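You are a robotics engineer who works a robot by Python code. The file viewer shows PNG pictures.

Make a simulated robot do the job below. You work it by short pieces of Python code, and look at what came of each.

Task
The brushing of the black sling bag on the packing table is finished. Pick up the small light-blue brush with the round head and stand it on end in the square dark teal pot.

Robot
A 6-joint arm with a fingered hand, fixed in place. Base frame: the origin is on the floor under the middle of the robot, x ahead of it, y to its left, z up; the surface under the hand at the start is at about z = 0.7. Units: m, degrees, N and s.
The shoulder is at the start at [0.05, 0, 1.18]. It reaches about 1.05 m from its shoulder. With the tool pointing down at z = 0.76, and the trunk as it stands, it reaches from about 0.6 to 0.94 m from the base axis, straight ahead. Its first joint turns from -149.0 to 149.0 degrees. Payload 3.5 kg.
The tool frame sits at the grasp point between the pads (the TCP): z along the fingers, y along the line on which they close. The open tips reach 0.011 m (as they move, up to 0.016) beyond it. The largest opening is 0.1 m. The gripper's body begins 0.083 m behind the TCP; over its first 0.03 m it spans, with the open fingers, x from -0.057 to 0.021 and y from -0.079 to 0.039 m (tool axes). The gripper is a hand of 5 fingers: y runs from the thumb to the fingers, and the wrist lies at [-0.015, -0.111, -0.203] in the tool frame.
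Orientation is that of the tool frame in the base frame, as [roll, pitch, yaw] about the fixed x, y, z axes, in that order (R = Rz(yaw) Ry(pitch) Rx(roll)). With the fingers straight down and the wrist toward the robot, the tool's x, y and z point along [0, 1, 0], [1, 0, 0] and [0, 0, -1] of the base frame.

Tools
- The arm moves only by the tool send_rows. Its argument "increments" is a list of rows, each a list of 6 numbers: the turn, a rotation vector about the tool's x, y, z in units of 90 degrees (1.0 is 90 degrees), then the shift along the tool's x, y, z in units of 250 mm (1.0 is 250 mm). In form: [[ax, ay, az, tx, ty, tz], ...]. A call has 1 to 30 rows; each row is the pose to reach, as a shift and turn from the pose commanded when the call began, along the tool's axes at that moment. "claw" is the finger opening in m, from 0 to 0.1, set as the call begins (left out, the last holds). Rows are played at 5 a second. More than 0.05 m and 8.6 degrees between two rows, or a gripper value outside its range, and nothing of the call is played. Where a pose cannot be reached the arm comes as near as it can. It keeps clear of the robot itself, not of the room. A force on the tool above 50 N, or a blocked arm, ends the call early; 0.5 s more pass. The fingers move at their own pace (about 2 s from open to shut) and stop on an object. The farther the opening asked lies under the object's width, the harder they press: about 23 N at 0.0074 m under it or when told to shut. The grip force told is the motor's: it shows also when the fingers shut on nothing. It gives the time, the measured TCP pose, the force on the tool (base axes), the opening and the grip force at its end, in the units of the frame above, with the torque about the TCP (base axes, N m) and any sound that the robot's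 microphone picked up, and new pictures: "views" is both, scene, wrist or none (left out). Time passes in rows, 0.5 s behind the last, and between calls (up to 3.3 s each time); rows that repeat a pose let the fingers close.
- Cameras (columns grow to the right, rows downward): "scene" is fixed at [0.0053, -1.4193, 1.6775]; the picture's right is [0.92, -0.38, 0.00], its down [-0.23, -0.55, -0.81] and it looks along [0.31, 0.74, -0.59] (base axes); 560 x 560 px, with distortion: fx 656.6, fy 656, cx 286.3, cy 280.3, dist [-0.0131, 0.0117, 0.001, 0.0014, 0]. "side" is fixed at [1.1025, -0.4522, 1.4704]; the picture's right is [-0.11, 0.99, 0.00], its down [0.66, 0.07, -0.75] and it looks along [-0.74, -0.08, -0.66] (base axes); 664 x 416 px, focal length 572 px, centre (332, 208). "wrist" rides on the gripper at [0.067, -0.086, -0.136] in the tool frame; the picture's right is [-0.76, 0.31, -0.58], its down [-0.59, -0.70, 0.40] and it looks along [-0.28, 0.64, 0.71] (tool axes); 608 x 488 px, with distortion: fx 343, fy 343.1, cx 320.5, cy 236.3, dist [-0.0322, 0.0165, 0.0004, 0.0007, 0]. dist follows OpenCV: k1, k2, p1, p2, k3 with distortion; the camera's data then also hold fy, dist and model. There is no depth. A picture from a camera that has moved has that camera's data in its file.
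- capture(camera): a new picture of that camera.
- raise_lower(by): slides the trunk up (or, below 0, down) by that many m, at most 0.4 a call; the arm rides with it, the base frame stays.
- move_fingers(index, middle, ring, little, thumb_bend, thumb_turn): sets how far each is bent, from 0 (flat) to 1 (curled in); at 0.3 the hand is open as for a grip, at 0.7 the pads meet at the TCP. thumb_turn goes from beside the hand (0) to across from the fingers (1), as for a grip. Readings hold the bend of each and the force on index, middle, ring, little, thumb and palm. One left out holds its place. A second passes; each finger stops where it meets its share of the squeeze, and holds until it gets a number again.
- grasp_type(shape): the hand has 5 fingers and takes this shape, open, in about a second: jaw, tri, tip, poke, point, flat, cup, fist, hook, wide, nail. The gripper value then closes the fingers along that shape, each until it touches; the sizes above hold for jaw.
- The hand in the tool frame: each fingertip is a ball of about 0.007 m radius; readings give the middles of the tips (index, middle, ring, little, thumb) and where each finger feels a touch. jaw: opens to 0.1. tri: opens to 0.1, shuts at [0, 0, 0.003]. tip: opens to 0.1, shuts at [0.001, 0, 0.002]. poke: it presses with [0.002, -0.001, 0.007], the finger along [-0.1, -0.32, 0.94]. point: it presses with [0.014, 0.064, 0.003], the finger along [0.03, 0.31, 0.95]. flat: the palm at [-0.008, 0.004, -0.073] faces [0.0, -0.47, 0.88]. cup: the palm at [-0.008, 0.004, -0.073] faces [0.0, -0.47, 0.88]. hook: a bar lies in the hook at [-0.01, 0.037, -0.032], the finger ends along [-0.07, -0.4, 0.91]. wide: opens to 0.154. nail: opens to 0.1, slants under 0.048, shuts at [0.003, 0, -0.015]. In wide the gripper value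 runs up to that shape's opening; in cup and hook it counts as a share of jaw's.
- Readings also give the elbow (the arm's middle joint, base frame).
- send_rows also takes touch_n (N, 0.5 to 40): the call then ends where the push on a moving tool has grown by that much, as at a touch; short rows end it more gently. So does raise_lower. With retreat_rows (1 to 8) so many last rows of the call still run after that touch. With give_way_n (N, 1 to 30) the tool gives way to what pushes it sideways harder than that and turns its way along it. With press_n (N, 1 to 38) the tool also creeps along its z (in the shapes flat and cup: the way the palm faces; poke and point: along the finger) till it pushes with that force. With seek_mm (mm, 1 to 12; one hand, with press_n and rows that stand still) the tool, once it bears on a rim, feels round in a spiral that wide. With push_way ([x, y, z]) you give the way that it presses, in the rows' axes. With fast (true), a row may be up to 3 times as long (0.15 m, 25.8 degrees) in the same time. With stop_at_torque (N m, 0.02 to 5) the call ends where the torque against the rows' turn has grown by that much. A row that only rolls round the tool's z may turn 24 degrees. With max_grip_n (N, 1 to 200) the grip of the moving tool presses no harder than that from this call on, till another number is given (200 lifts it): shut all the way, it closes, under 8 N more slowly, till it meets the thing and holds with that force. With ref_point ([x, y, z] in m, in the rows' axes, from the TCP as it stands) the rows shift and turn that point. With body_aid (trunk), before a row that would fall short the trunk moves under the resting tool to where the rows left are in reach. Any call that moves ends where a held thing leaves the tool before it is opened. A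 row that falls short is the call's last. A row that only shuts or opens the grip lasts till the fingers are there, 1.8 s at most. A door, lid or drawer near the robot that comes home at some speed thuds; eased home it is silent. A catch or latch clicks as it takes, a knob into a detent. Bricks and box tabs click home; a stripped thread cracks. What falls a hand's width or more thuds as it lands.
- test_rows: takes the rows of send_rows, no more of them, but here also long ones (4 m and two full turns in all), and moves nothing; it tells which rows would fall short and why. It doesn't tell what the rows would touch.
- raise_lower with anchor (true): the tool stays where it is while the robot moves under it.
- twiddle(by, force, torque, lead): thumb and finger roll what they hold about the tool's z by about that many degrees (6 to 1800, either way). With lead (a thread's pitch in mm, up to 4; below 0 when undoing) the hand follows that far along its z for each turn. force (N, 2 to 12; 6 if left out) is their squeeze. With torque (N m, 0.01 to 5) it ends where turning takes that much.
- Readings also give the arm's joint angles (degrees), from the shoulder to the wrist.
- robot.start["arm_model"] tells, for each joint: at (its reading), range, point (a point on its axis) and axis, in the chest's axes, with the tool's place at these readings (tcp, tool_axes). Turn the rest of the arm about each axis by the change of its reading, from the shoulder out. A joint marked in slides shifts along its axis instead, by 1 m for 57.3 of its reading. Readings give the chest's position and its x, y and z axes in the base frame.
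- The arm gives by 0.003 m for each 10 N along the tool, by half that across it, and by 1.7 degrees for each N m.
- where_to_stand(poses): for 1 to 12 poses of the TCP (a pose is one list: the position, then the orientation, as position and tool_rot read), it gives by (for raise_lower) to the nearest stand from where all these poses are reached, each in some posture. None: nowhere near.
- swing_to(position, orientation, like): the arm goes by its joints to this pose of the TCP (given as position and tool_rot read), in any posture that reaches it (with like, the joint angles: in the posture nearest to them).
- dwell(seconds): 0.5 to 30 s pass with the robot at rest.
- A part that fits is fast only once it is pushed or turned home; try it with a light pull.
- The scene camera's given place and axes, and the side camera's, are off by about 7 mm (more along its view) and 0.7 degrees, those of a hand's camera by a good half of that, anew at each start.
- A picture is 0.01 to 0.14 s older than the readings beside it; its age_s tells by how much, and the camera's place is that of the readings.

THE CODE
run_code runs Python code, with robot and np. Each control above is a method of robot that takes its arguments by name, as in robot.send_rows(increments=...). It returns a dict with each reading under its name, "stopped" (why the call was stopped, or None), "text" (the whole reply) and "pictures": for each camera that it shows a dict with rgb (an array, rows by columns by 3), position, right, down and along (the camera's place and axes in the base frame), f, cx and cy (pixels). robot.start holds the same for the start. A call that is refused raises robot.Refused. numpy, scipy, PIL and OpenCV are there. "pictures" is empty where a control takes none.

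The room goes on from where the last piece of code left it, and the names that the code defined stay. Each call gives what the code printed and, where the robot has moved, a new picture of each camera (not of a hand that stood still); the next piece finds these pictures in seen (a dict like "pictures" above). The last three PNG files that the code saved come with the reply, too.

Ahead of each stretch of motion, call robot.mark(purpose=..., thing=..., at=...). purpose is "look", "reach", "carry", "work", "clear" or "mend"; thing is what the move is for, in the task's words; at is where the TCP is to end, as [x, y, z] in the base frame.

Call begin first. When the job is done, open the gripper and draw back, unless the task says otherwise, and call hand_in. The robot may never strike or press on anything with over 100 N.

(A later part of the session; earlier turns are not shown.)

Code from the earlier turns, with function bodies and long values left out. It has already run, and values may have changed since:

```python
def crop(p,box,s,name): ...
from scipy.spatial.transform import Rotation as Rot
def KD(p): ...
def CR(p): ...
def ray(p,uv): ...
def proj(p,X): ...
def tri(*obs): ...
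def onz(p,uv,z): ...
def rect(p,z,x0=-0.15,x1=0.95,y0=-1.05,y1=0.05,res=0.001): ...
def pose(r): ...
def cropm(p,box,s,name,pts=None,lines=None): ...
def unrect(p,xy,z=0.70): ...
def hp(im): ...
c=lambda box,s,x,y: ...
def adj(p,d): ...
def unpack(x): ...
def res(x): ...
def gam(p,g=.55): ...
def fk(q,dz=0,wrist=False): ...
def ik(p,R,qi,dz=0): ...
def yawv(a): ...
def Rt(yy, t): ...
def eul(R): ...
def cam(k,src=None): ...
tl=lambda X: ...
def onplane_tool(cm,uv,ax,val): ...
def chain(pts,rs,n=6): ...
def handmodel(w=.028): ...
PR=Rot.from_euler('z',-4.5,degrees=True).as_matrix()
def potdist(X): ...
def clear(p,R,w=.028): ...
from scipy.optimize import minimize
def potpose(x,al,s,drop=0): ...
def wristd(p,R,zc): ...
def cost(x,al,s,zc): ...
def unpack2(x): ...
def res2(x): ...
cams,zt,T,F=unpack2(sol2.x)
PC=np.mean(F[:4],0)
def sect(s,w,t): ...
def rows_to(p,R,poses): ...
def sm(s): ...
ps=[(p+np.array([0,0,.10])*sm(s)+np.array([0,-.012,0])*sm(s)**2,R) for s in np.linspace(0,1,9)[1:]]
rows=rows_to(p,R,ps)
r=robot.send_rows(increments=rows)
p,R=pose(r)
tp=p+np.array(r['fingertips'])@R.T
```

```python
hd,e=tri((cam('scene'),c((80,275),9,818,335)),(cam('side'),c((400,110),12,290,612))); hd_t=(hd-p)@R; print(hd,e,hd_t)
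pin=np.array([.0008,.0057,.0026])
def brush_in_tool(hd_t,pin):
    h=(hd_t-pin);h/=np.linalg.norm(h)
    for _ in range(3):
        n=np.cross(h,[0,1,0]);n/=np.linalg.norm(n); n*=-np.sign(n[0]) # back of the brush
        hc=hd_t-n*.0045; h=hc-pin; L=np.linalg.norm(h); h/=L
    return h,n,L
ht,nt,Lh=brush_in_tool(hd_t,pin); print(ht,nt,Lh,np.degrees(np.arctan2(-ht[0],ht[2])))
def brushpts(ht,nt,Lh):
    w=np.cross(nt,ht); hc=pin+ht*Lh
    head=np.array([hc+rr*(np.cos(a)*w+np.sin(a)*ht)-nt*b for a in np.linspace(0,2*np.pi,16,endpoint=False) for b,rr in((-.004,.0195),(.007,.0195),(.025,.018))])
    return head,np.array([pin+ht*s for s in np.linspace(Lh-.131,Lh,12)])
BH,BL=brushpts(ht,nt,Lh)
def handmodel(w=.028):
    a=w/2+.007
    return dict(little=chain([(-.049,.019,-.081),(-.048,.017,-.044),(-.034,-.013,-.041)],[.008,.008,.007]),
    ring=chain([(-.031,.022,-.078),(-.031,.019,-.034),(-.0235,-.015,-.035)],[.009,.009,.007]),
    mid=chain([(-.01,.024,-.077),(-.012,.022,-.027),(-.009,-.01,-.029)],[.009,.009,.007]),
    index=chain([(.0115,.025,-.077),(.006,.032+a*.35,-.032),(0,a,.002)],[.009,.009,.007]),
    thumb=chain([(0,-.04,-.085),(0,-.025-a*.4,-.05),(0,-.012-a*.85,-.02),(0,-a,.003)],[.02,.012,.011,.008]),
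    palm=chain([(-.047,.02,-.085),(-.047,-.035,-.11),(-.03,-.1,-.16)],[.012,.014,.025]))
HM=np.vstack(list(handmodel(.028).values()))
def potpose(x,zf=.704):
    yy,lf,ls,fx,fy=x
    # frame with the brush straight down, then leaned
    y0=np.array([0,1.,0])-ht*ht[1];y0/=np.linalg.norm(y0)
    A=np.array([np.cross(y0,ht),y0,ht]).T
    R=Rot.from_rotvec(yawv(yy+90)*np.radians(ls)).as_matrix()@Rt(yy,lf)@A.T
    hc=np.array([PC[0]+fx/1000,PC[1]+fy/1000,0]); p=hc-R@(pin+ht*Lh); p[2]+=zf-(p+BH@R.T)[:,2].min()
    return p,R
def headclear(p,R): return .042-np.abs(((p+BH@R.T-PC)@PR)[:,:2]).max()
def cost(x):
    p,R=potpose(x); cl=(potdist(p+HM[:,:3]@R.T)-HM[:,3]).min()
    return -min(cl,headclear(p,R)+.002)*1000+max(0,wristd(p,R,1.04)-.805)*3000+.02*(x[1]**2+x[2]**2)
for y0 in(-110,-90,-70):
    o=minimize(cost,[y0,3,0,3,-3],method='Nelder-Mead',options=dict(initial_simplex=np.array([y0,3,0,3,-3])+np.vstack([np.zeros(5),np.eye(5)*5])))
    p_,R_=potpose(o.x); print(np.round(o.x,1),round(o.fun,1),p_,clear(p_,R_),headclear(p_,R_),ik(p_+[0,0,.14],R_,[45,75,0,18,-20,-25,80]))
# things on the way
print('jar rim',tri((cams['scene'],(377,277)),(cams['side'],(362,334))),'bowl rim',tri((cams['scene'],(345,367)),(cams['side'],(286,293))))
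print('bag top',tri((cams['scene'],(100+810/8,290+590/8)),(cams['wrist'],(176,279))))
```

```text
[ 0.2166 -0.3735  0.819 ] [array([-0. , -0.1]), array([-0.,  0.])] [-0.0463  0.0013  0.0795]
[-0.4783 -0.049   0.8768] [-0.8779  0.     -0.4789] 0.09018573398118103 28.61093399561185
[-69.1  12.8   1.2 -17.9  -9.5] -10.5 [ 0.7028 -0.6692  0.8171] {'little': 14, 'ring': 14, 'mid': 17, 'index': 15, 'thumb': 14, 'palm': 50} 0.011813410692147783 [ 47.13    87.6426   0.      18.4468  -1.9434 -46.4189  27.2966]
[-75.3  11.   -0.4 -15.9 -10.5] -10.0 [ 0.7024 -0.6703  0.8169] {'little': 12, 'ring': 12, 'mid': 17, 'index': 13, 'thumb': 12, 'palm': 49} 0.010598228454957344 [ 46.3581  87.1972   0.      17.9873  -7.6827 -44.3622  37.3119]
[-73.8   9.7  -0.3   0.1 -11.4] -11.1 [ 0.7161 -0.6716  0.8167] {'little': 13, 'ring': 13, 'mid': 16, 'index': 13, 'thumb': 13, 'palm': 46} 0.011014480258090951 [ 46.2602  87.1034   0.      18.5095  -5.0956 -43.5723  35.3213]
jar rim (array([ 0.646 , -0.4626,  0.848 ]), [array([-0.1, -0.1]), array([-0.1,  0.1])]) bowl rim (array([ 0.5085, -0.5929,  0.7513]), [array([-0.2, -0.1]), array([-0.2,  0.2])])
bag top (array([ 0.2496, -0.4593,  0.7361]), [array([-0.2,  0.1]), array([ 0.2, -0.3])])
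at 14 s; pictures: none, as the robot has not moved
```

```python
xp=[-74,10,0,0,-10]
pf,Rf=potpose(xp); ph=pf+[0,0,.15]
qa=ik(p,R,r['joint angles']); qb=ik(ph,Rf,[45,87,0,18,-5,-44,35])
N=30
v=np.minimum(1,np.minimum((np.arange(N)+.7)/4,(N-np.arange(N)-.3)/5)); ss=np.cumsum(v)/v.sum()
ps=[];prev=(p,R)
for s in ss:
    q=qa+(qb-qa)*s; x,Q=fk(q); x=x+np.array([0,0,.045])*np.sin(np.pi*s)
    ps.append((x,Q)); W=x+np.vstack([BH,BL,HM[:,:3]])@Q.T; lo=W[W[:,2].argmin()]
    print(round(s,2),x,'low',lo,'step',round(np.linalg.norm(x-prev[0]),3),round(np.degrees(Rot.from_matrix(prev[1].T@Q).magnitude()),1),'pot',round(potdist(W).min(),3),np.round(ik(x,Q,q)[[3,5]],1)); prev=(x,Q)
rows=rows_to(p,R,ps); print(np.linalg.norm(np.array(rows)[:,:3],axis=1)*90)
print(robot.test_rows(increments=rows)['text'])
```

```text
0.01 [ 0.1299 -0.3504  0.8084] low [ 0.203  -0.3706  0.7873] step 0.003 1.2 pot 0.483 [   1.3 -108.8]
0.02 [ 0.1323 -0.3579  0.8067] low [ 0.2147 -0.3666  0.785 ] step 0.008 2.9 pot 0.478 [   1.5 -107.9]
0.05 [ 0.1366 -0.3699  0.8044] low [ 0.2255 -0.3745  0.7814] step 0.013 4.7 pot 0.47 [   1.8 -106.4]
0.08 [ 0.1433 -0.3868  0.8019] low [ 0.2316 -0.3881  0.7767] step 0.018 6.6 pot 0.458 [   2.3 -104.5]
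0.12 [ 0.1515 -0.4054  0.8001] low [ 0.2461 -0.4027  0.7725] step 0.02 7.2 pot 0.444 [   2.9 -102.4]
0.16 [ 0.161  -0.4243  0.7993] low [ 0.2545 -0.4174  0.7689] step 0.021 7.4 pot 0.429 [   3.4 -100.2]
0.2 [ 0.1717 -0.4434  0.7994] low [ 0.2638 -0.4322  0.7659] step 0.022 7.5 pot 0.414 [  4.  -98.1]
0.24 [ 0.1839 -0.4626  0.8003] low [ 0.2741 -0.4472  0.7636] step 0.023 7.6 pot 0.398 [  4.6 -96. ]
0.28 [ 0.1975 -0.4818  0.802 ] low [ 0.2854 -0.4623  0.7619] step 0.024 7.7 pot 0.381 [  5.2 -93.8]
0.32 [ 0.2126 -0.5007  0.8044] low [ 0.2978 -0.4775  0.7607] step 0.024 7.8 pot 0.364 [  5.9 -91.6]
0.36 [ 0.2292 -0.5194  0.8075] low [ 0.3113 -0.4927  0.76  ] step 0.025 7.9 pot 0.346 [  6.5 -89.4]
0.39 [ 0.2474 -0.5377  0.8113] low [ 0.3325 -0.5054  0.7596] step 0.026 8.0 pot 0.328 [  7.2 -87.1]
0.43 [ 0.2672 -0.5555  0.8158] low [ 0.348  -0.5199  0.7594] step 0.027 8.1 pot 0.308 [  7.9 -84.8]
0.47 [ 0.2885 -0.5726  0.8208] low [ 0.3646 -0.5344  0.7598] step 0.028 8.2 pot 0.289 [  8.6 -82.4]
0.51 [ 0.3115 -0.5888  0.8265] low [ 0.3824 -0.5489  0.7606] step 0.029 8.2 pot 0.269 [  9.3 -79.9]
0.55 [ 0.3359 -0.6042  0.8328] low [ 0.4014 -0.5633  0.762 ] step 0.03 8.3 pot 0.248 [ 10.1 -77.4]
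0.59 [ 0.3619 -0.6184  0.8397] low [ 0.4217 -0.5776  0.7641] step 0.03 8.4 pot 0.226 [ 10.8 -74.8]
0.63 [ 0.3894 -0.6315  0.8473] low [ 0.4479 -0.5863  0.7665] step 0.031 8.4 pot 0.204 [ 11.5 -72.2]
0.66 [ 0.4182 -0.6432  0.8556] low [ 0.4703 -0.5997  0.7696] step 0.032 8.4 pot 0.18 [ 12.3 -69.5]
0.7 [ 0.4485 -0.6535  0.8647] low [ 0.4783 -0.6041  0.7737] step 0.033 8.5 pot 0.156 [ 13.  -66.8]
0.74 [ 0.48   -0.6623  0.8745] low [ 0.5027 -0.6187  0.7786] step 0.034 8.5 pot 0.131 [ 13.8 -64. ]
0.78 [ 0.5127 -0.6693  0.8852] low [ 0.531  -0.6256  0.7849] step 0.035 8.5 pot 0.105 [ 14.5 -61.2]
0.82 [ 0.5465 -0.6744  0.8969] low [ 0.5581 -0.639   0.7924] step 0.036 8.5 pot 0.078 [ 15.2 -58.3]
0.86 [ 0.5813 -0.6777  0.9096] low [ 0.5871 -0.6515  0.8019] step 0.037 8.5 pot 0.049 [ 15.9 -55.5]
0.9 [ 0.617  -0.6788  0.9233] low [ 0.618  -0.6631  0.8135] step 0.038 8.5 pot 0.016 [ 16.7 -52.6]
0.93 [ 0.6512 -0.6779  0.9374] low [ 0.6658 -0.6632  0.8261] step 0.037 8.0 pot 0.006 [ 17.3 -49.9]
0.96 [ 0.6786 -0.6757  0.9493] low [ 0.6903 -0.6684  0.8369] step 0.03 6.3 pot 0.015 [ 17.8 -47.7]
0.98 [ 0.6987 -0.6733  0.9584] low [ 0.7087 -0.6716  0.8456] step 0.022 4.6 pot 0.034 [ 18.2 -46.2]
0.99 [ 0.7114 -0.6714  0.9643] low [ 0.7205 -0.6734  0.8515] step 0.014 2.9 pot 0.041 [ 18.4 -45.2]
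1.0 [ 0.7167 -0.6706  0.9668] low [ 0.7255 -0.6741  0.854 ] step 0.006 1.2 pot 0.039 [ 18.5 -44.8]
[  1.1974   4.1249   8.8298  15.3833  22.5983  29.9403  37.401   44.9725  52.6471  60.4174  68.2764  76.2172  84.2332  92.3181 100.4656 108.6695 116.924
 125.2232 133.5611 141.9318 150.3295 158.748  167.1811 175.622  175.9361 168.0067 161.773  157.2312 154.3754 153.2004]
would fall short: row 25, 26, 27, 28, 29, 30 (row 25: joint 3 at its end (1 is at the shoulder); short by 0.034 m and 309.0 degrees; another posture of the arm reaches the last pose; with body_aid the robot looks for a place from which the rows are in reach)
fingertips at the last pose, as now bent (base frame): [[0.723, -0.685, 0.968], [0.69, -0.66, 1.012], [0.673, -0.66, 1.014], [0.664, -0.666, 1.018], [0.717, -0.664, 0.968]]
at 14 s; pictures: scene, wrist, side
```

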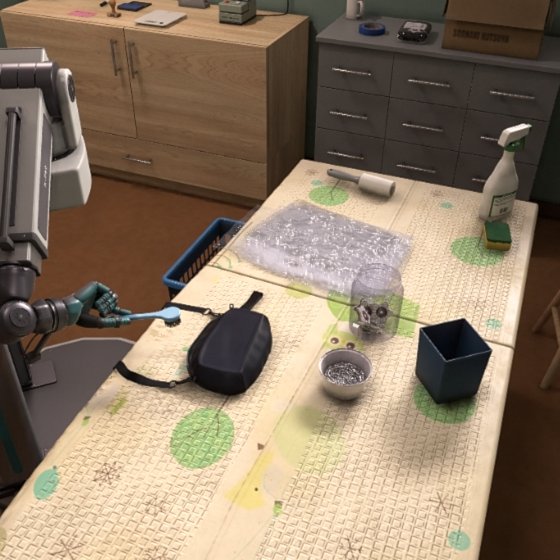

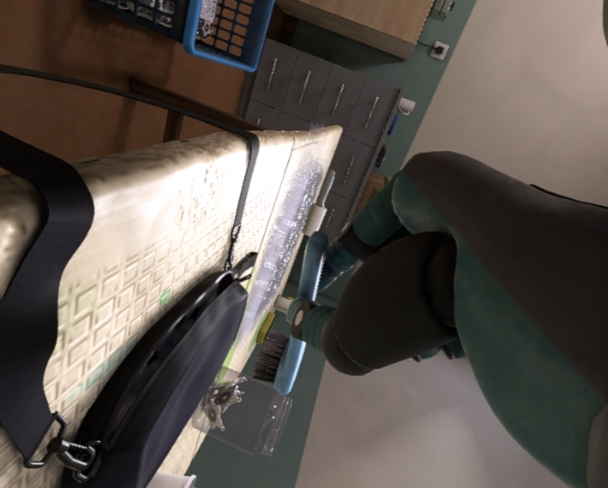

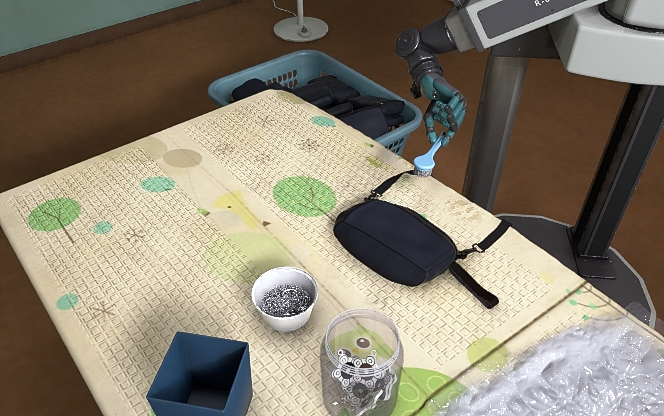

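```python
def rows_to(p,R,poses):
    out=[];last=np.zeros(3)
    for x,Q in poses:
        v=Rot.from_matrix(R.T@Q).as_rotvec(); a=np.linalg.norm(v)
        if a>1e-6:
            v2=v*(a-2*np.pi)/a
            if np.linalg.norm(v2-last)<np.linalg.norm(v-last): v=v2
        last=v; out.append([float(k) for k in np.r_[v/(np.pi/2),R.T@(x-p)/.25]])
    return out
v=np.minimum(1,np.minimum((np.arange(N)+1)/3,(N-np.arange(N))/4)); ss=np.cumsum(v)/v.sum()
vend=np.array(rows_to(p,R,ps)[-1][:3])*np.pi/2
ps=[];prev=(p,R);qq=qa
for s in ss:
    x,_=fk(qa+(qb-qa)*s); Q=R@Rot.from_rotvec(vend*s).as_matrix()
    x[2]=p[2]+(ph[2]-p[2])*(1-(1-s)**2.2)+.02*np.sin(np.pi*s)
    ps.append((x,Q)); W=x+np.vstack([BH,BL,HM[:,:3]])@Q.T; lo=W[W[:,2].argmin()]; qq=ik(x,Q,qq)
    jar=np.hypot(np.maximum(np.linalg.norm(W[:,:2]-[.646,-.4626],axis=1)-.055,0),np.maximum(W[:,2]-.85,0)).min()
    print(round(s,2),x,'low',round(lo[2],3),'step',round(np.linalg.norm(x-prev[0]),3),round(np.degrees(Rot.from_matrix(prev[1].T@Q).magnitude()),1),'pot',round(potdist(W).min(),3),'jar',round(jar,3),np.round(qq,0)); prev=(x,Q)
rows=rows_to(p,R,ps)
print(robot.test_rows(increments=rows)['text'])
```

```text
0.01 [ 0.1307 -0.3528  0.8141] low 0.794 step 0.008 2.5 pot 0.481 jar 0.36 [ 107.   58.    0.    1.   50. -110.  147.]
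0.04 [ 0.1345 -0.3639  0.8238] low 0.804 step 0.015 5.0 pot 0.474 jar 0.354 [ 105.   60.    0.    2.   49. -110.  145.]
0.07 [ 0.1409 -0.381   0.8379] low 0.818 step 0.023 7.5 pot 0.461 jar 0.344 [ 103.   64.    0.    2.   47. -112.  141.]
0.11 [ 0.1483 -0.3984  0.8513] low 0.83 step 0.023 7.5 pot 0.45 jar 0.335 [ 100.   67.    0.    3.   45. -112.  137.]
0.15 [ 0.1567 -0.4161  0.8641] low 0.841 step 0.023 7.5 pot 0.439 jar 0.325 [  98.   69.    0.    4.   43. -113.  133.]
0.18 [ 0.1663 -0.434   0.8763] low 0.851 step 0.024 7.5 pot 0.427 jar 0.316 [  96.   72.    0.    4.   41. -113.  129.]
0.22 [ 0.177  -0.4521  0.8878] low 0.86 step 0.024 7.5 pot 0.416 jar 0.306 [  93.   75.    0.    5.   38. -113.  124.]
0.25 [ 0.189  -0.4701  0.8986] low 0.867 step 0.024 7.5 pot 0.404 jar 0.296 [  91.   77.    0.    6.   36. -113.  120.]
0.29 [ 0.2024 -0.4881  0.9087] low 0.874 step 0.025 7.5 pot 0.392 jar 0.286 [  89.   79.    0.    6.   33. -112.  115.]
0.33 [ 0.217  -0.5059  0.918 ] low 0.879 step 0.025 7.5 pot 0.379 jar 0.276 [  86.   81.    0.    7.   30. -111.  110.]
0.36 [ 0.233  -0.5235  0.9267] low 0.883 step 0.025 7.5 pot 0.365 jar 0.266 [  84.   83.    0.    8.   28. -109.  106.]
0.4 [ 0.2505 -0.5406  0.9346] low 0.886 step 0.026 7.5 pot 0.35 jar 0.255 [  82.   85.    0.    9.   25. -108.  101.]
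0.44 [ 0.2693 -0.5573  0.9418] low 0.887 step 0.026 7.5 pot 0.335 jar 0.243 [  80.   86.    0.   10.   23. -105.   97.]
0.47 [ 0.2895 -0.5733  0.9482] low 0.888 step 0.027 7.5 pot 0.318 jar 0.231 [  77.   87.    0.   10.   20. -103.   92.]
0.51 [ 0.3111 -0.5886  0.9539] low 0.888 step 0.027 7.5 pot 0.3 jar 0.219 [  75.   88.    0.   11.   18. -100.   88.]
0.55 [ 0.3341 -0.6031  0.9588] low 0.888 step 0.028 7.5 pot 0.281 jar 0.206 [ 73.  89.   0.  12.  16. -97.  84.]
0.58 [ 0.3584 -0.6166  0.963 ] low 0.887 step 0.028 7.5 pot 0.261 jar 0.194 [ 71.  90.   0.  12.  13. -94.  80.]
0.62 [ 0.3841 -0.6291  0.9665] low 0.885 step 0.029 7.5 pot 0.239 jar 0.181 [ 69.  90.   0.  13.  11. -91.  76.]
0.65 [ 0.411  -0.6405  0.9693] low 0.882 step 0.029 7.5 pot 0.217 jar 0.169 [ 66.  91.   0.  13.   9. -87.  72.]
0.69 [ 0.4391 -0.6506  0.9714] low 0.879 step 0.03 7.5 pot 0.193 jar 0.157 [ 64.  91.   0.  14.   7. -83.  68.]
0.73 [ 0.4684 -0.6593  0.9729] low 0.877 step 0.031 7.5 pot 0.168 jar 0.146 [ 62.  91.   0.  14.   5. -79.  64.]
0.76 [ 0.4987 -0.6665  0.9737] low 0.874 step 0.031 7.5 pot 0.143 jar 0.137 [ 60.  91.   0.  15.   4. -75.  60.]
0.8 [ 0.5301 -0.6722  0.974 ] low 0.87 step 0.032 7.5 pot 0.116 jar 0.131 [ 58.  91.   0.  15.   2. -70.  56.]
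0.84 [ 0.5624 -0.6762  0.9737] low 0.867 step 0.033 7.5 pot 0.088 jar 0.127 [ 55.  90.   0.  16.   0. -66.  53.]
0.87 [ 0.5956 -0.6784  0.9729] low 0.863 step 0.033 7.5 pot 0.06 jar 0.127 [ 53.  90.   0.  17.  -1. -61.  49.]
0.91 [ 0.6295 -0.6787  0.9716] low 0.861 step 0.034 7.5 pot 0.038 jar 0.13 [ 51.  90.   0.  17.  -3. -56.  45.]
0.95 [ 0.664 -0.677  0.97 ] low 0.858 step 0.035 7.5 pot 0.034 jar 0.137 [ 49.  89.   0.  18.  -4. -52.  42.]
0.97 [ 0.6902 -0.6744  0.9685] low 0.856 step 0.026 5.6 pot 0.037 jar 0.144 [ 48.  88.   0.  18.  -5. -48.  39.]
0.99 [ 0.7078 -0.672   0.9674] low 0.855 step 0.018 3.8 pot 0.045 jar 0.15 [ 47.  88.   0.  18.  -5. -46.  37.]
1.0 [ 0.7167 -0.6706  0.9668] low 0.854 step 0.009 1.9 pot 0.039 jar 0.153 [ 46.  88.   0.  19.  -5. -45.  36.]
every row is in reach
fingertips at the last pose, as now bent (base frame): [[0.723, -0.685, 0.968], [0.69, -0.66, 1.012], [0.673, -0.66, 1.014], [0.664, -0.666, 1.018], [0.717, -0.664, 0.968]]
at 14 s; pictures: scene, wrist, side
```

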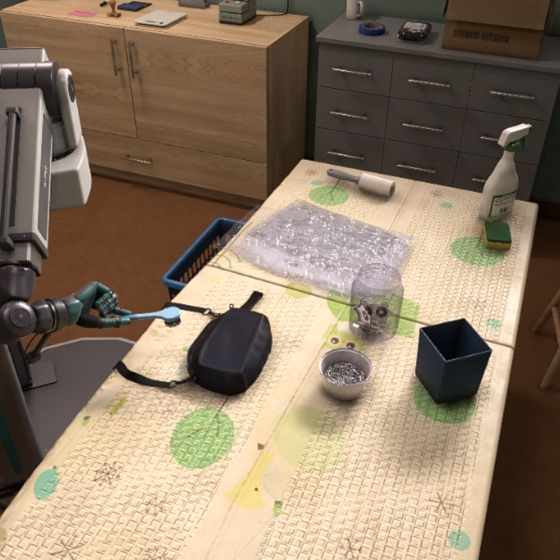

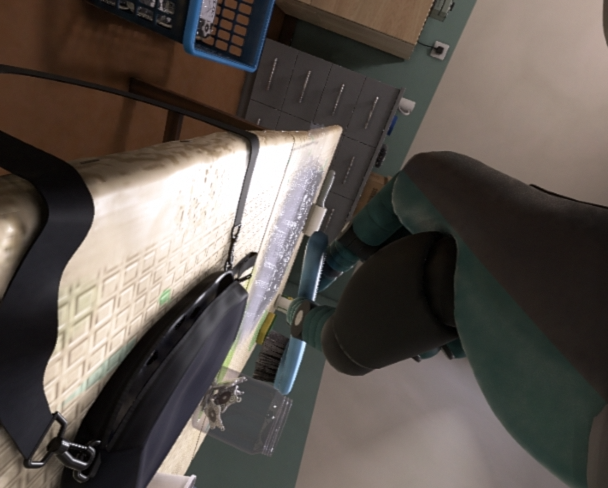

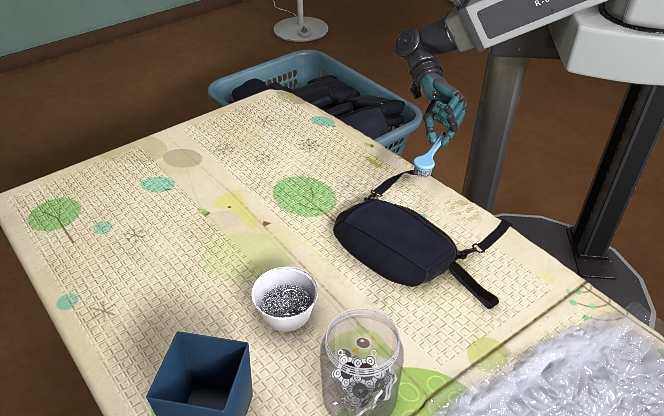

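```python
robot.mark(purpose="carry",thing="small light-blue brush to the square dark teal pot",at=pf.tolist())
r=robot.send_rows(increments=rows); print(r['text'])
```

```text
clock: 20.7
position: [0.7179, -0.6705, 0.9721]
tool_rot: [176.9, -19.0, 17.5]
force: [-0.4, 0.2, 0.0]
ft_torque: [-0.02, -0.02, 0.01]
gripper_width: 0.0121
grip_force: 14.7
shape: tip
bend: [0.63, 1.0, 1.0, 1.0, 0.7, 1.0]
finger forces: [13.1, 0.0, 0.0, 0.1, 13.3, 0.0]
fingertips: [[0.0009, 0.0159, 0.003], [-0.0083, -0.0151, -0.0496], [-0.0226, -0.0192, -0.0553], [-0.032, -0.0157, -0.0634], [0.002, -0.0057, 0.0029]]
touch: [[0.001, 0.0128, 0.0035], -, -, -, [0.001, -0.0009, 0.003]]
joint angles: [46.0, 88.0, 0.0, 18.5, -5.3, -44.7, 35.6]
elbow: [0.5391, -0.5071, 1.1579]
joints allow a turn about the tool's z of: [10.0, -40.0]
trunk travel left (down, up): [-0.675, 0.035]
chest position: [-0.0005, -0.0001, 1.1802]
chest axes: [[1.0, 0.0, 0.0006], [0.0, 1.0, 0.0007], [-0.0006, -0.0007, 1.0]]
at 21 s; pictures: scene, wrist, side
```

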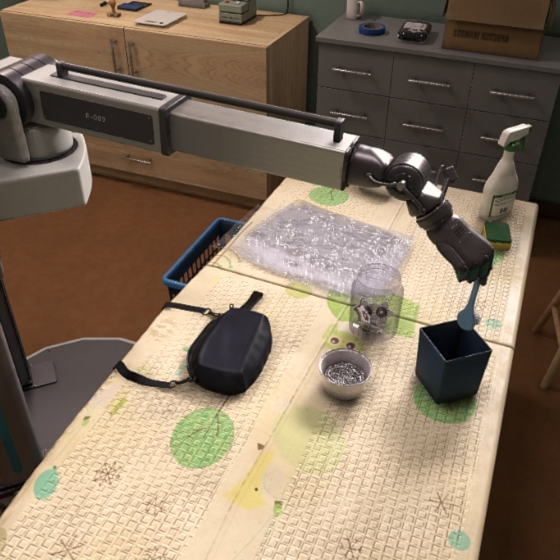

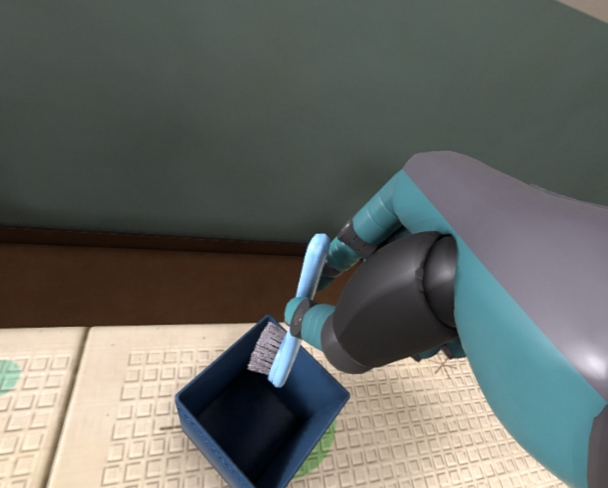

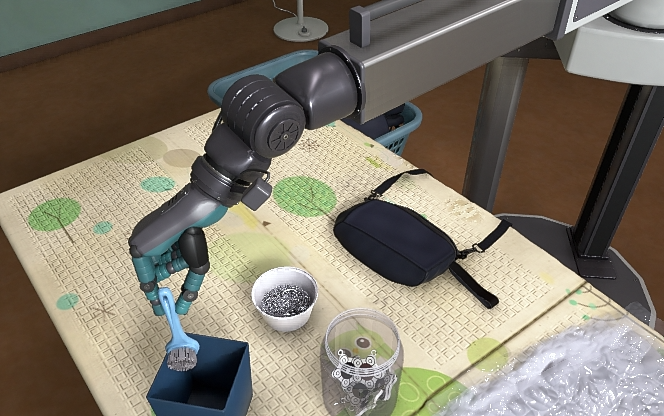

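```python
P2=dict(seen); p,R=pose(r); tp=p+np.array(r['fingertips'])@R.T
rim=F[[0,1,2,3,0]]
cropm(gam(cam('wrist'),.7),(160,220,380,488),4,'a.png',np.vstack([F[:4],p+BH@R.T]),[rim])
cropm(gam(cam('scene'),.7),(400,230,520,370),7,'b.png',np.vstack([tp[[0,4]],p+BH@R.T]),[rim])
cropm(gam(cam('side'),.7),(120,240,270,416),6,'c.png',np.vstack([tp[[0,4]],p+BH@R.T]),[rim])
```

```text
at 21 s; pictures: a.png, b.png, c.png
```

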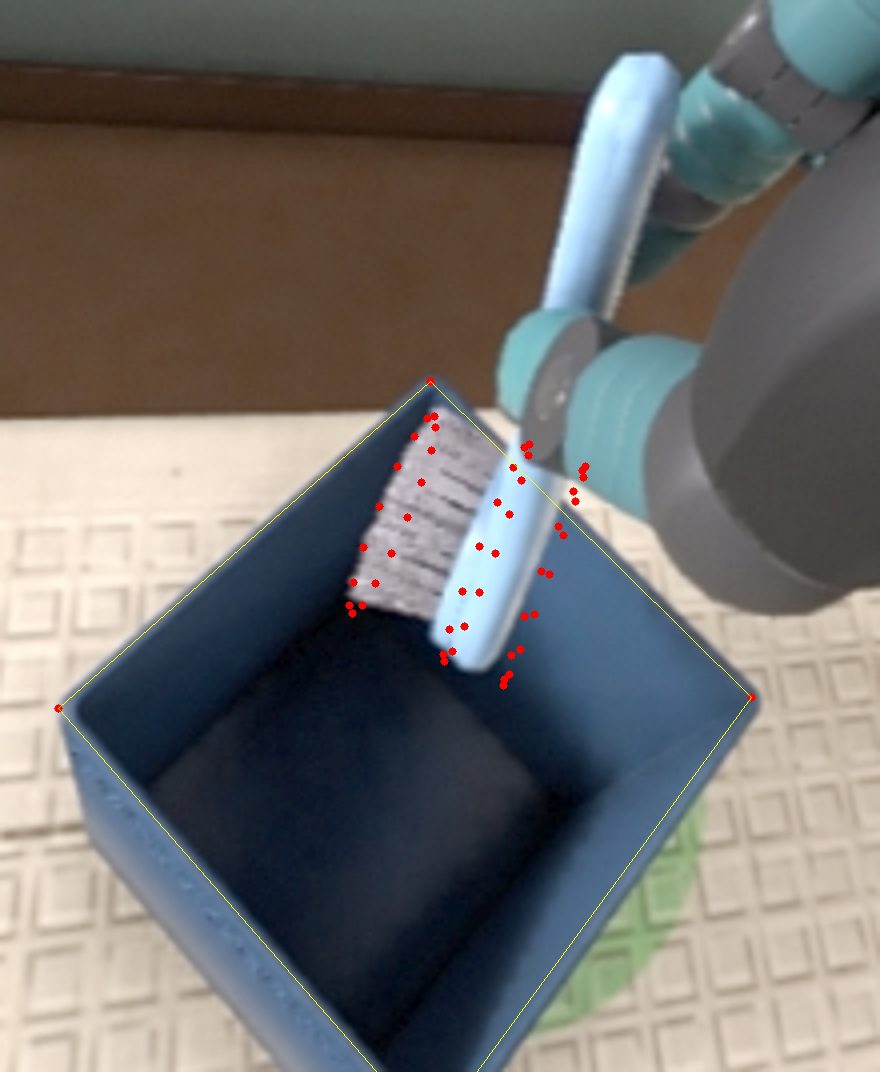

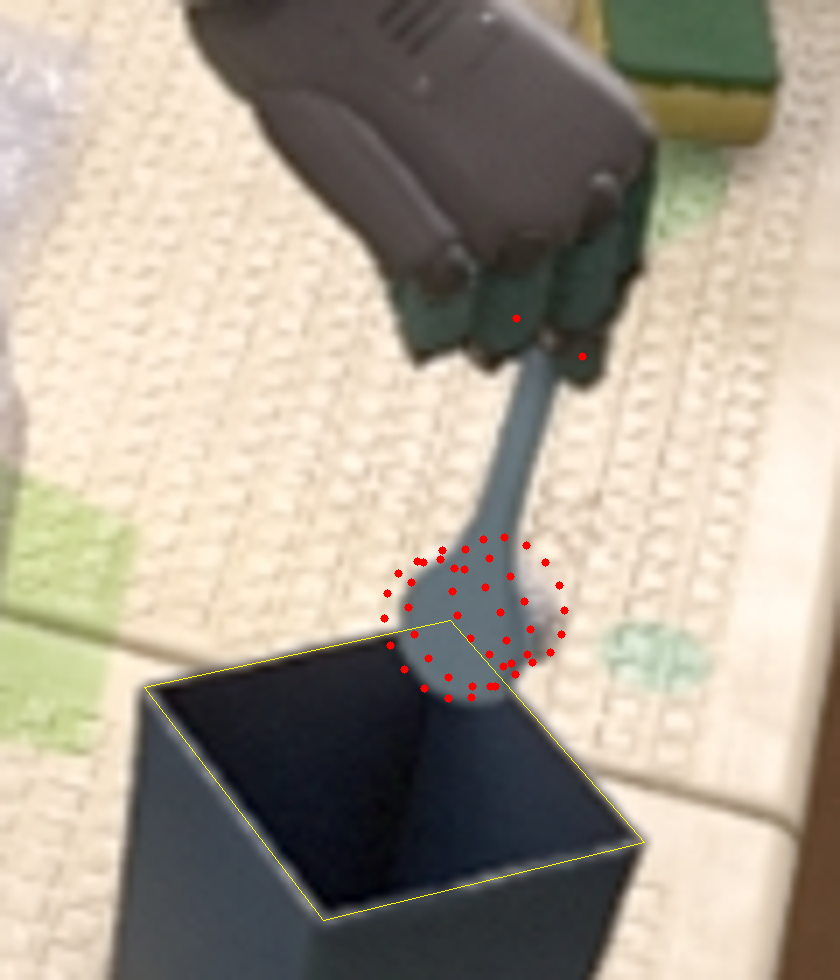

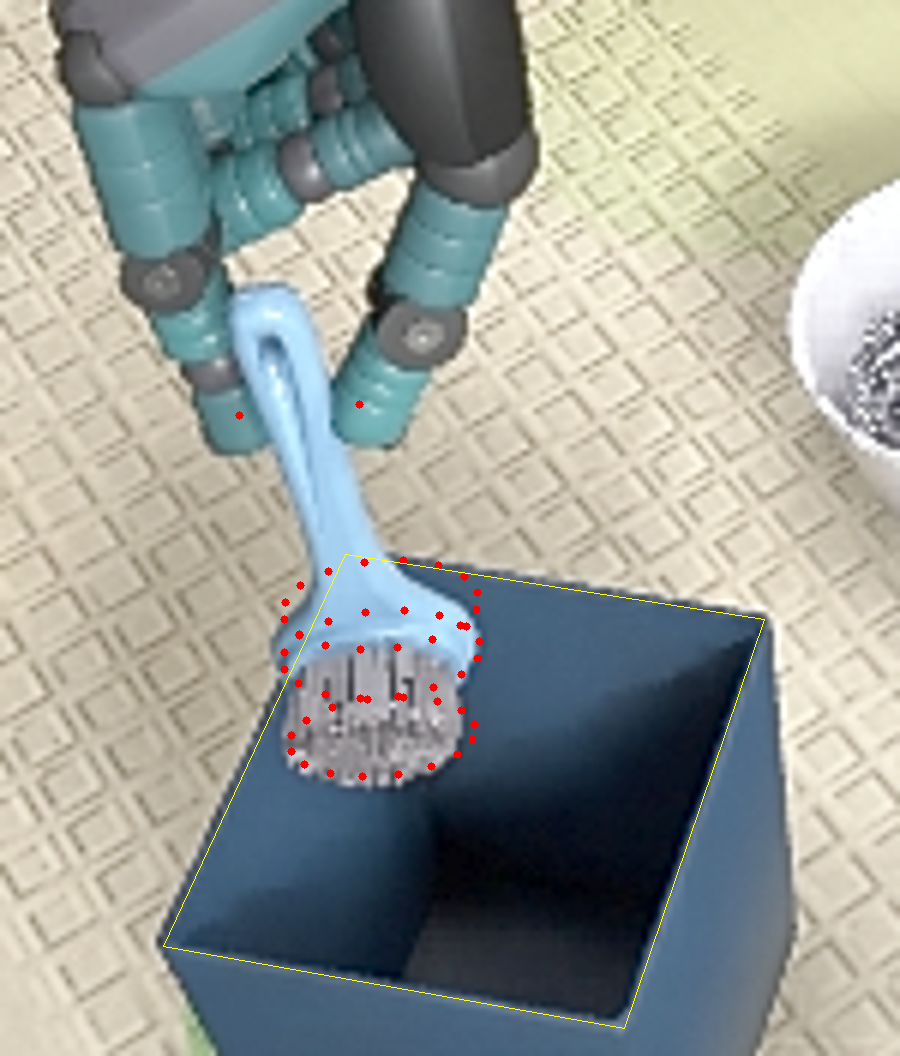

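```python
w2,sc2,sd2=cam('wrist'),cam('scene'),cam('side')
for z in (.70,.705,.715): 
    print(z,[((onz(w2,c((160,220),4,*xy),z)-PC)@PR)[:2] for xy in [(148,787),(565,805)]],((onz(sd2,c((120,240),6,430,885),z)-PC)@PR)[:2])
print('chest corner',tri((sc2,(85,203)),(sd2,(566,71))), tri((sc2,(86,174)),(sd2,(578,27))))
print('cam',w2['position'],'wrist',p+R@[-.015,-.111,-.203])
print('brush axis',R@ht,'head centre',(p+R@(pin+ht*Lh)-PC)@PR,'pinch',(p+R@pin-PC)@PR)
for d in (.03,.06,.1,.13,.145,.155,.16):
    x=p-[0,0,d]; print(d,x,'low',round((x+BH@R.T)[:,2].min(),4),'head',round(potdist(x+BH@R.T).min(),3),clear(x,R))
```

```text
0.7 [array([0.042 , 0.0285]), array([-0.0439, -0.0466])] [-0.0401 -0.0478]
0.705 [array([0.0414, 0.0293]), array([-0.0435, -0.045 ])] [-0.0374 -0.0458]
0.715 [array([0.0402, 0.0308]), array([-0.0426, -0.0416])] [-0.032 -0.042]
chest corner (array([ 0.1108, -0.1276,  0.9642]), [array([0.3, 0.5]), array([ 0.5, -0.6])]) (array([ 0.1207, -0.1358,  1.0442]), [array([-1.6, -3.4]), array([-2.8,  3.9])])
cam [ 0.7042 -0.5771  1.1175] wrist [ 0.6067 -0.5778  1.1532]
brush axis [-0.1591 -0.0486 -0.9861] head centre [ 0.0027 -0.0098  0.0576] pinch [ 0.0167 -0.0043  0.1466]
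0.03 [ 0.7179 -0.6705  0.9421] low 0.8294 head 0.022 {'little': 136, 'ring': 132, 'mid': 133, 'index': 112, 'thumb': 109, 'palm': 171}
0.06 [ 0.7179 -0.6705  0.9121] low 0.7994 head 0.015 {'little': 106, 'ring': 102, 'mid': 103, 'index': 83, 'thumb': 80, 'palm': 141}
0.1 [ 0.7179 -0.6705  0.8721] low 0.7594 head 0.013 {'little': 67, 'ring': 63, 'mid': 64, 'index': 47, 'thumb': 43, 'palm': 101}
0.13 [ 0.7179 -0.6705  0.8421] low 0.7294 head 0.012 {'little': 37, 'ring': 35, 'mid': 37, 'index': 24, 'thumb': 23, 'palm': 71}
0.145 [ 0.7179 -0.6705  0.8271] low 0.7144 head 0.011 {'little': 23, 'ring': 22, 'mid': 24, 'index': 19, 'thumb': 16, 'palm': 56}
0.155 [ 0.7179 -0.6705  0.8171] low 0.7044 head 0.011 {'little': 14, 'ring': 14, 'mid': 17, 'index': 14, 'thumb': 12, 'palm': 46}
0.16 [ 0.7179 -0.6705  0.8121] low 0.6994 head 0.011 {'little': 10, 'ring': 11, 'mid': 15, 'index': 12, 'thumb': 10, 'palm': 41}
at 21 s; pictures: none, as the robot has not moved
```

```python
robot.mark(purpose="carry",thing="small light-blue brush into the square dark teal pot",at=[.718,-.6705,.816])
r=robot.raise_lower(by=-0.138); print(r['text'])
p,R=pose(r)
if r['stopped'] is None and np.linalg.norm(p[:2]-[.718,-.6705])<.005 and r['gripper_width']>.006:
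    n=int(np.ceil((p[2]-.8125)/.002))
    rows=rows_to(p,R,[(p+np.array([0,0,.8125-p[2]])*(i+1)/n,R) for i in range(n)])
    r=robot.send_rows(increments=rows,touch_n=1.5); print(r['stopped'],r['text'])
```

```text
clock: 22.9
position: [0.7189, -0.671, 0.8331]
tool_rot: [177.1, -19.0, 17.5]
force: [0.0, -0.6, 0.1]
ft_torque: [0.01, 0.02, 0.01]
gripper_width: 0.0098
grip_force: 15.1
shape: tip
bend: [0.62, 1.0, 1.0, 1.0, 0.7, 1.0]
finger forces: [12.8, 0.0, 0.0, 0.0, 12.6, 0.1]
fingertips: [[0.0002, 0.0162, 0.0028], [-0.0083, -0.0151, -0.0496], [-0.0226, -0.0192, -0.0553], [-0.032, -0.0157, -0.0634], [0.0009, -0.0056, 0.0032]]
touch: [[-0.0006, 0.0132, 0.0024], -, -, -, [0.0006, -0.0014, 0.0036]]
joint angles: [46.0, 87.9, 0.0, 18.5, -5.3, -44.6, 35.7]
elbow: [0.5385, -0.5066, 1.0188]
trunk travel left (down, up): [-0.537, 0.173]
chest position: [0.0004, 0.0001, 1.0435]
chest axes: [[1.0, 0.0, 0.0006], [0.0, 1.0, 0.0007], [-0.0006, -0.0007, 1.0]]
stopped in row 11: the force on the tool changed by as much as was asked; the commanded pose now lies on the row's line, as far along as the tool got clock: 25.7
position: [0.7176, -0.6698, 0.8165]
tool_rot: [177.0, -19.0, 17.5]
force: [-0.8, 0.6, 1.0]
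ft_torque: [-0.04, -0.02, -0.02]
gripper_width: 0.0098
grip_force: 15.4
shape: tip
bend: [0.62, 1.0, 1.0, 1.0, 0.7, 1.0]
finger forces: [13.1, 0.0, 0.0, 0.0, 12.9, 0.0]
fingertips: [[0.0002, 0.0162, 0.0028], [-0.0083, -0.0151, -0.0496], [-0.0226, -0.0192, -0.0553], [-0.032, -0.0157, -0.0634], [0.0009, -0.0056, 0.0032]]
touch: [[0.0004, 0.0134, 0.0028], -, -, -, [0.0011, -0.001, 0.0032]]
joint angles: [46.0, 86.7, 0.0, 18.5, -5.4, -43.4, 35.9]
elbow: [0.5397, -0.5056, 1.005]
joints allow a turn about the tool's z of: [10.0, -40.0]
trunk travel left (down, up): [-0.539, 0.171]
chest position: [0.0003, 0.0002, 1.0435]
chest axes: [[1.0, 0.0, 0.0007], [0.0, 1.0, 0.0006], [-0.0007, -0.0006, 1.0]]
stopped in row 11: the force on the tool changed by as much as was asked; the commanded pose now lies on the row's line, as far along as the tool got
at 26 s; pictures: scene, wrist, side
```

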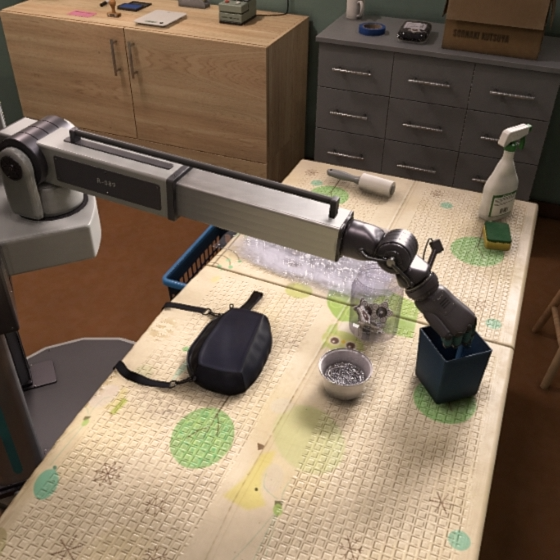

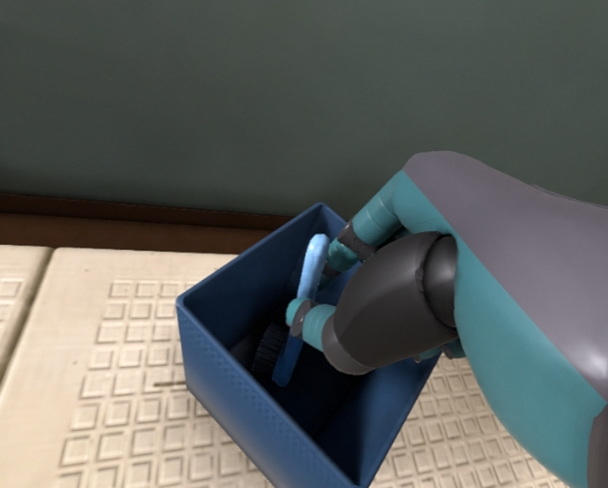

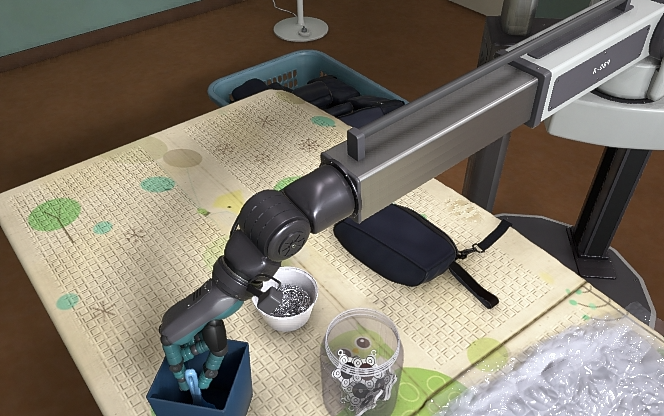

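```python
p,R=pose(r)
robot.mark(purpose="clear",thing="small light-blue brush",at=p.tolist())
r=robot.send_rows(increments=[[0,0,0,0,0,0]]*3,claw=0.03); print(r['text'])
```

```text
clock: 27.6
position: [0.7177, -0.6699, 0.8161]
tool_rot: [177.1, -19.0, 17.4]
force: [-0.3, -0.3, 0.2]
mean force: [-0.11, 0.06, 0.41]
ft_torque: [0.0, 0.01, 0.0]
gripper_width: 0.0334
grip_force: 0.0
shape: tip
bend: [0.57, 0.92, 0.94, 0.96, 0.57, 1.0]
finger forces: [0.1, 0.1, 0.0, 0.0, 0.1, 0.0]
fingertips: [[-0.0004, 0.0231, 0.0043], [-0.0085, -0.0136, -0.0326], [-0.0222, -0.0173, -0.0401], [-0.0329, -0.0153, -0.0488], [0.0001, -0.0222, 0.0034]]
joint angles: [46.0, 86.7, 0.0, 18.5, -5.4, -43.4, 35.9]
elbow: [0.5397, -0.5056, 1.005]
joints allow a turn about the tool's z of: [10.0, -40.0]
trunk travel left (down, up): [-0.539, 0.171]
chest position: [0.0004, 0.0001, 1.0435]
chest axes: [[1.0, 0.0, 0.0006], [0.0, 1.0, 0.0007], [-0.0006, -0.0007, 1.0]]
at 28 s; pictures: scene, wrist, side
```

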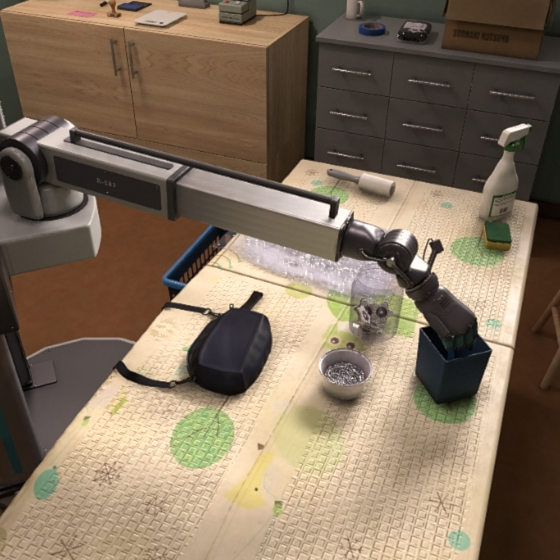

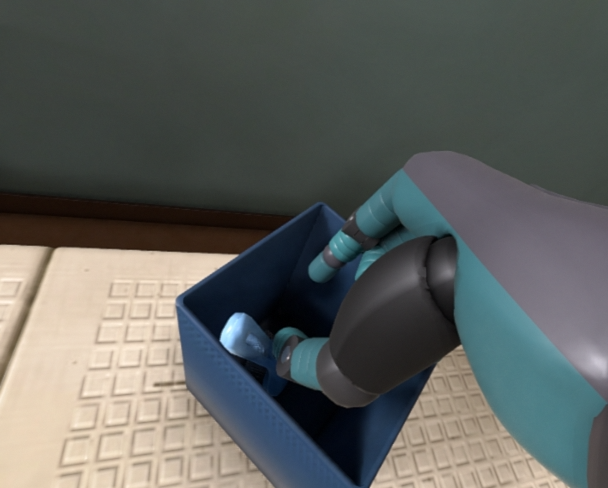

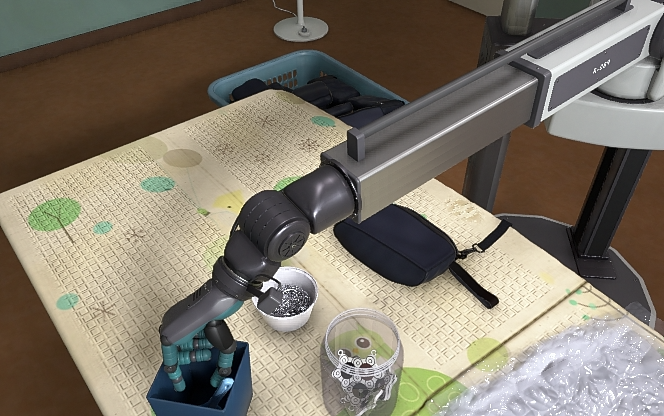

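```python
p,R=pose(r); tp=p+np.array(r['fingertips'])@R.T
cropm(gam(cam('wrist'),.55),(165,240,365,440),5,'a.png',tp[[0,4]],[rim])
cropm(gam(cam('side'),.6),(140,310,270,416),8,'c.png',tp[[0,4]],[rim])
X,e=tri((cam('wrist'),(236,332)),(cam('side'),(229,383))); print(X,e,(X-PC)@PR,(X-p)@R,'tips',(tp[[0,4]]-PC)@PR)
```

```text
[ 0.7278 -0.6236  0.8364] [array([-1.9,  1.6]), array([-0.6, -0.3])] [0.0193 0.0481 0.0127] [ 0.0288 -0.0406 -0.0136] tips [[ 0.0221 -0.0203 -0.0106]
 [ 0.0061  0.0221 -0.0118]]
at 28 s; pictures: a.png, c.png
```

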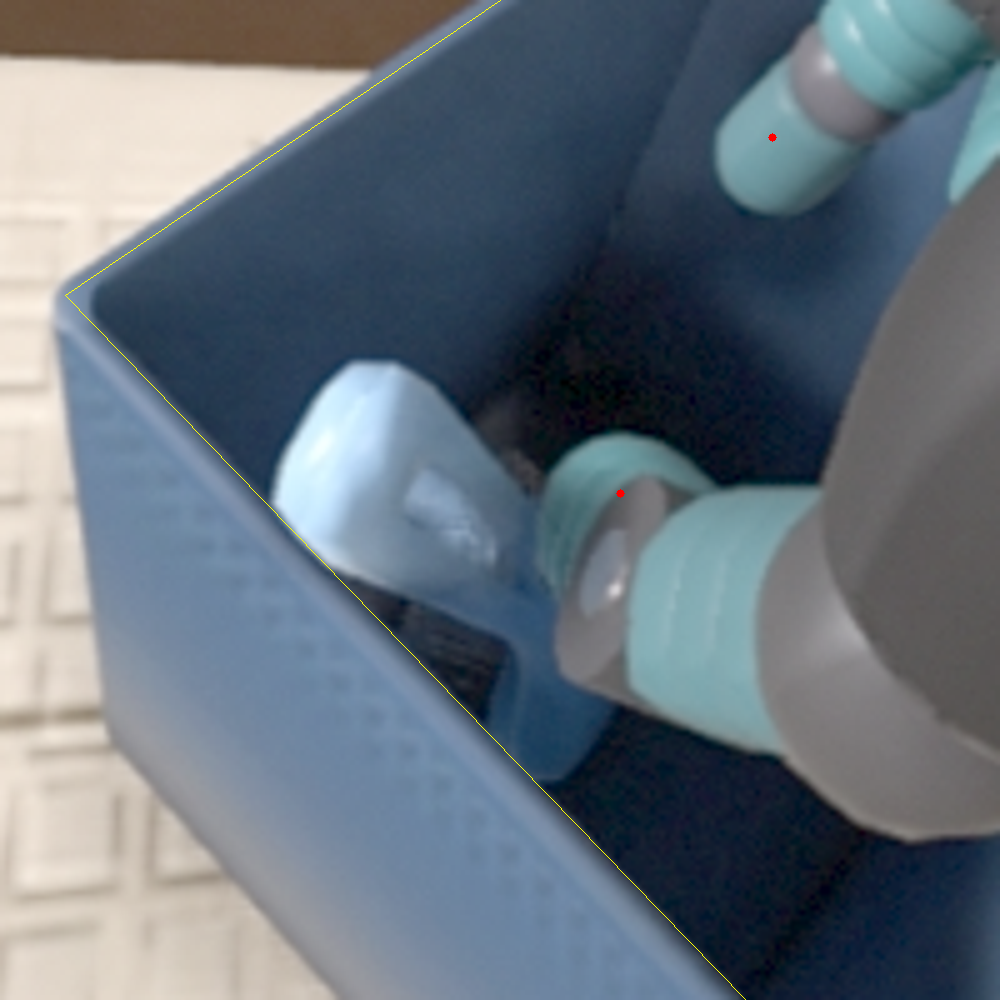

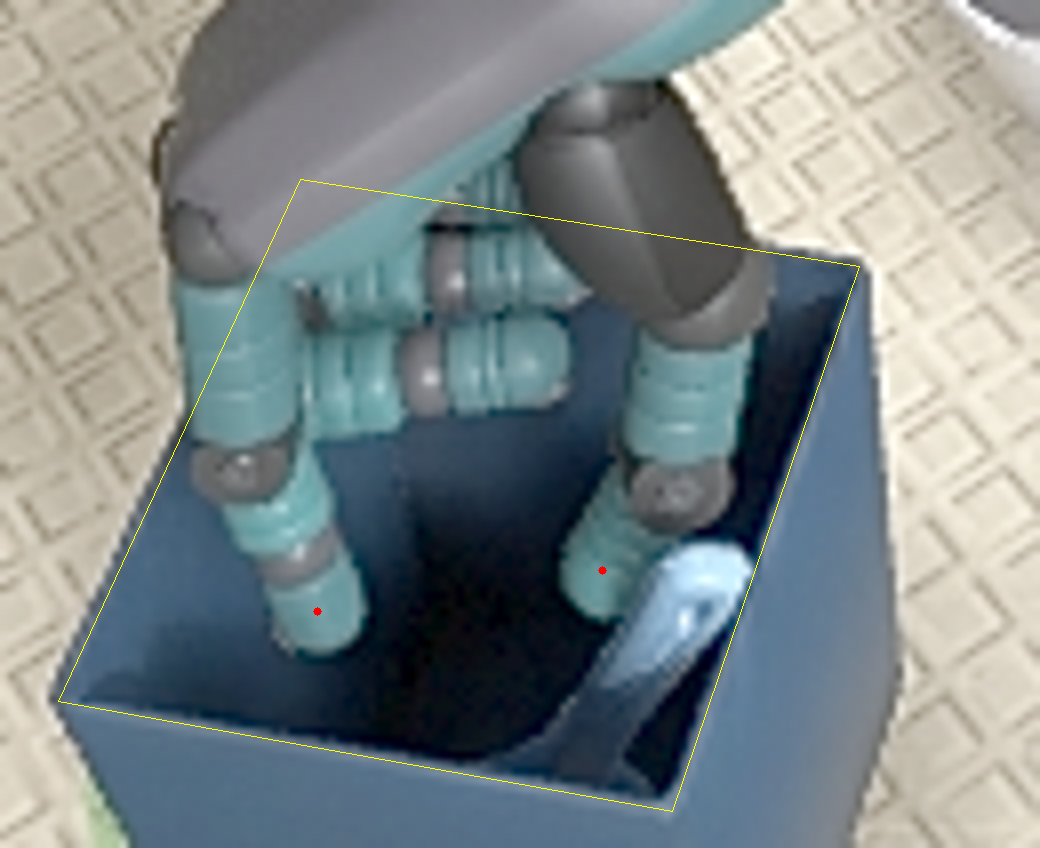

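```python
p,R=pose(r)
d1=-R[:,2]*.065
print([min(clear(p+d1*s,R,.031).values()) for s in (0,.2,.5,1)])
end=p+d1+np.array([-.06,.04,.09])
robot.mark(purpose="clear",thing="small light-blue brush",at=end.tolist())
r=robot.send_rows(increments=rows_to(p,R,[(p+d1*s,R) for s in (.06,.2,.42,.7,1)])); print(r['stopped'],r['position'],r['force'])
if r['stopped'] is None:
    p,R=pose(r)
    r=robot.send_rows(increments=rows_to(p,R,[(p+(end-p)*s,R) for s in (.15,.33,.52,.7,.85,.95,1)]),claw=0.1); print(r['text'])
```

```text
[10, 16, 25, 50]
None [0.6978, -0.6745, 0.8767] [0.2, 0.2, -0.1]
clock: 30.7
position: [0.6378, -0.6321, 0.9676]
tool_rot: [176.9, -19.0, 17.5]
force: [0.5, 0.0, -0.9]
ft_torque: [0.0, -0.01, 0.0]
gripper_width: 0.0993
grip_force: 0.0
shape: tip
bend: [0.31, 0.91, 0.94, 0.96, 0.26, 0.98]
finger forces: [0.0, 0.0, 0.1, 0.0, 0.1, 0.0]
fingertips: [[-0.0002, 0.0549, 0.0001], [-0.0075, -0.0114, -0.032], [-0.0222, -0.0173, -0.0401], [-0.0329, -0.0153, -0.0488], [-0.0005, -0.0582, 0.0031]]
joint angles: [48.5, 98.4, 0.0, 14.2, -2.4, -54.8, 31.6]
elbow: [0.4631, -0.4652, 1.1359]
joints allow a turn about the tool's z of: [60.0, -90.0]
trunk travel left (down, up): [-0.539, 0.171]
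chest position: [0.0001, 0.0002, 1.0435]
chest axes: [[1.0, 0.0, 0.0009], [0.0, 1.0, 0.0005], [-0.0009, -0.0005, 1.0]]
at 31 s; pictures: scene, wrist, side
```

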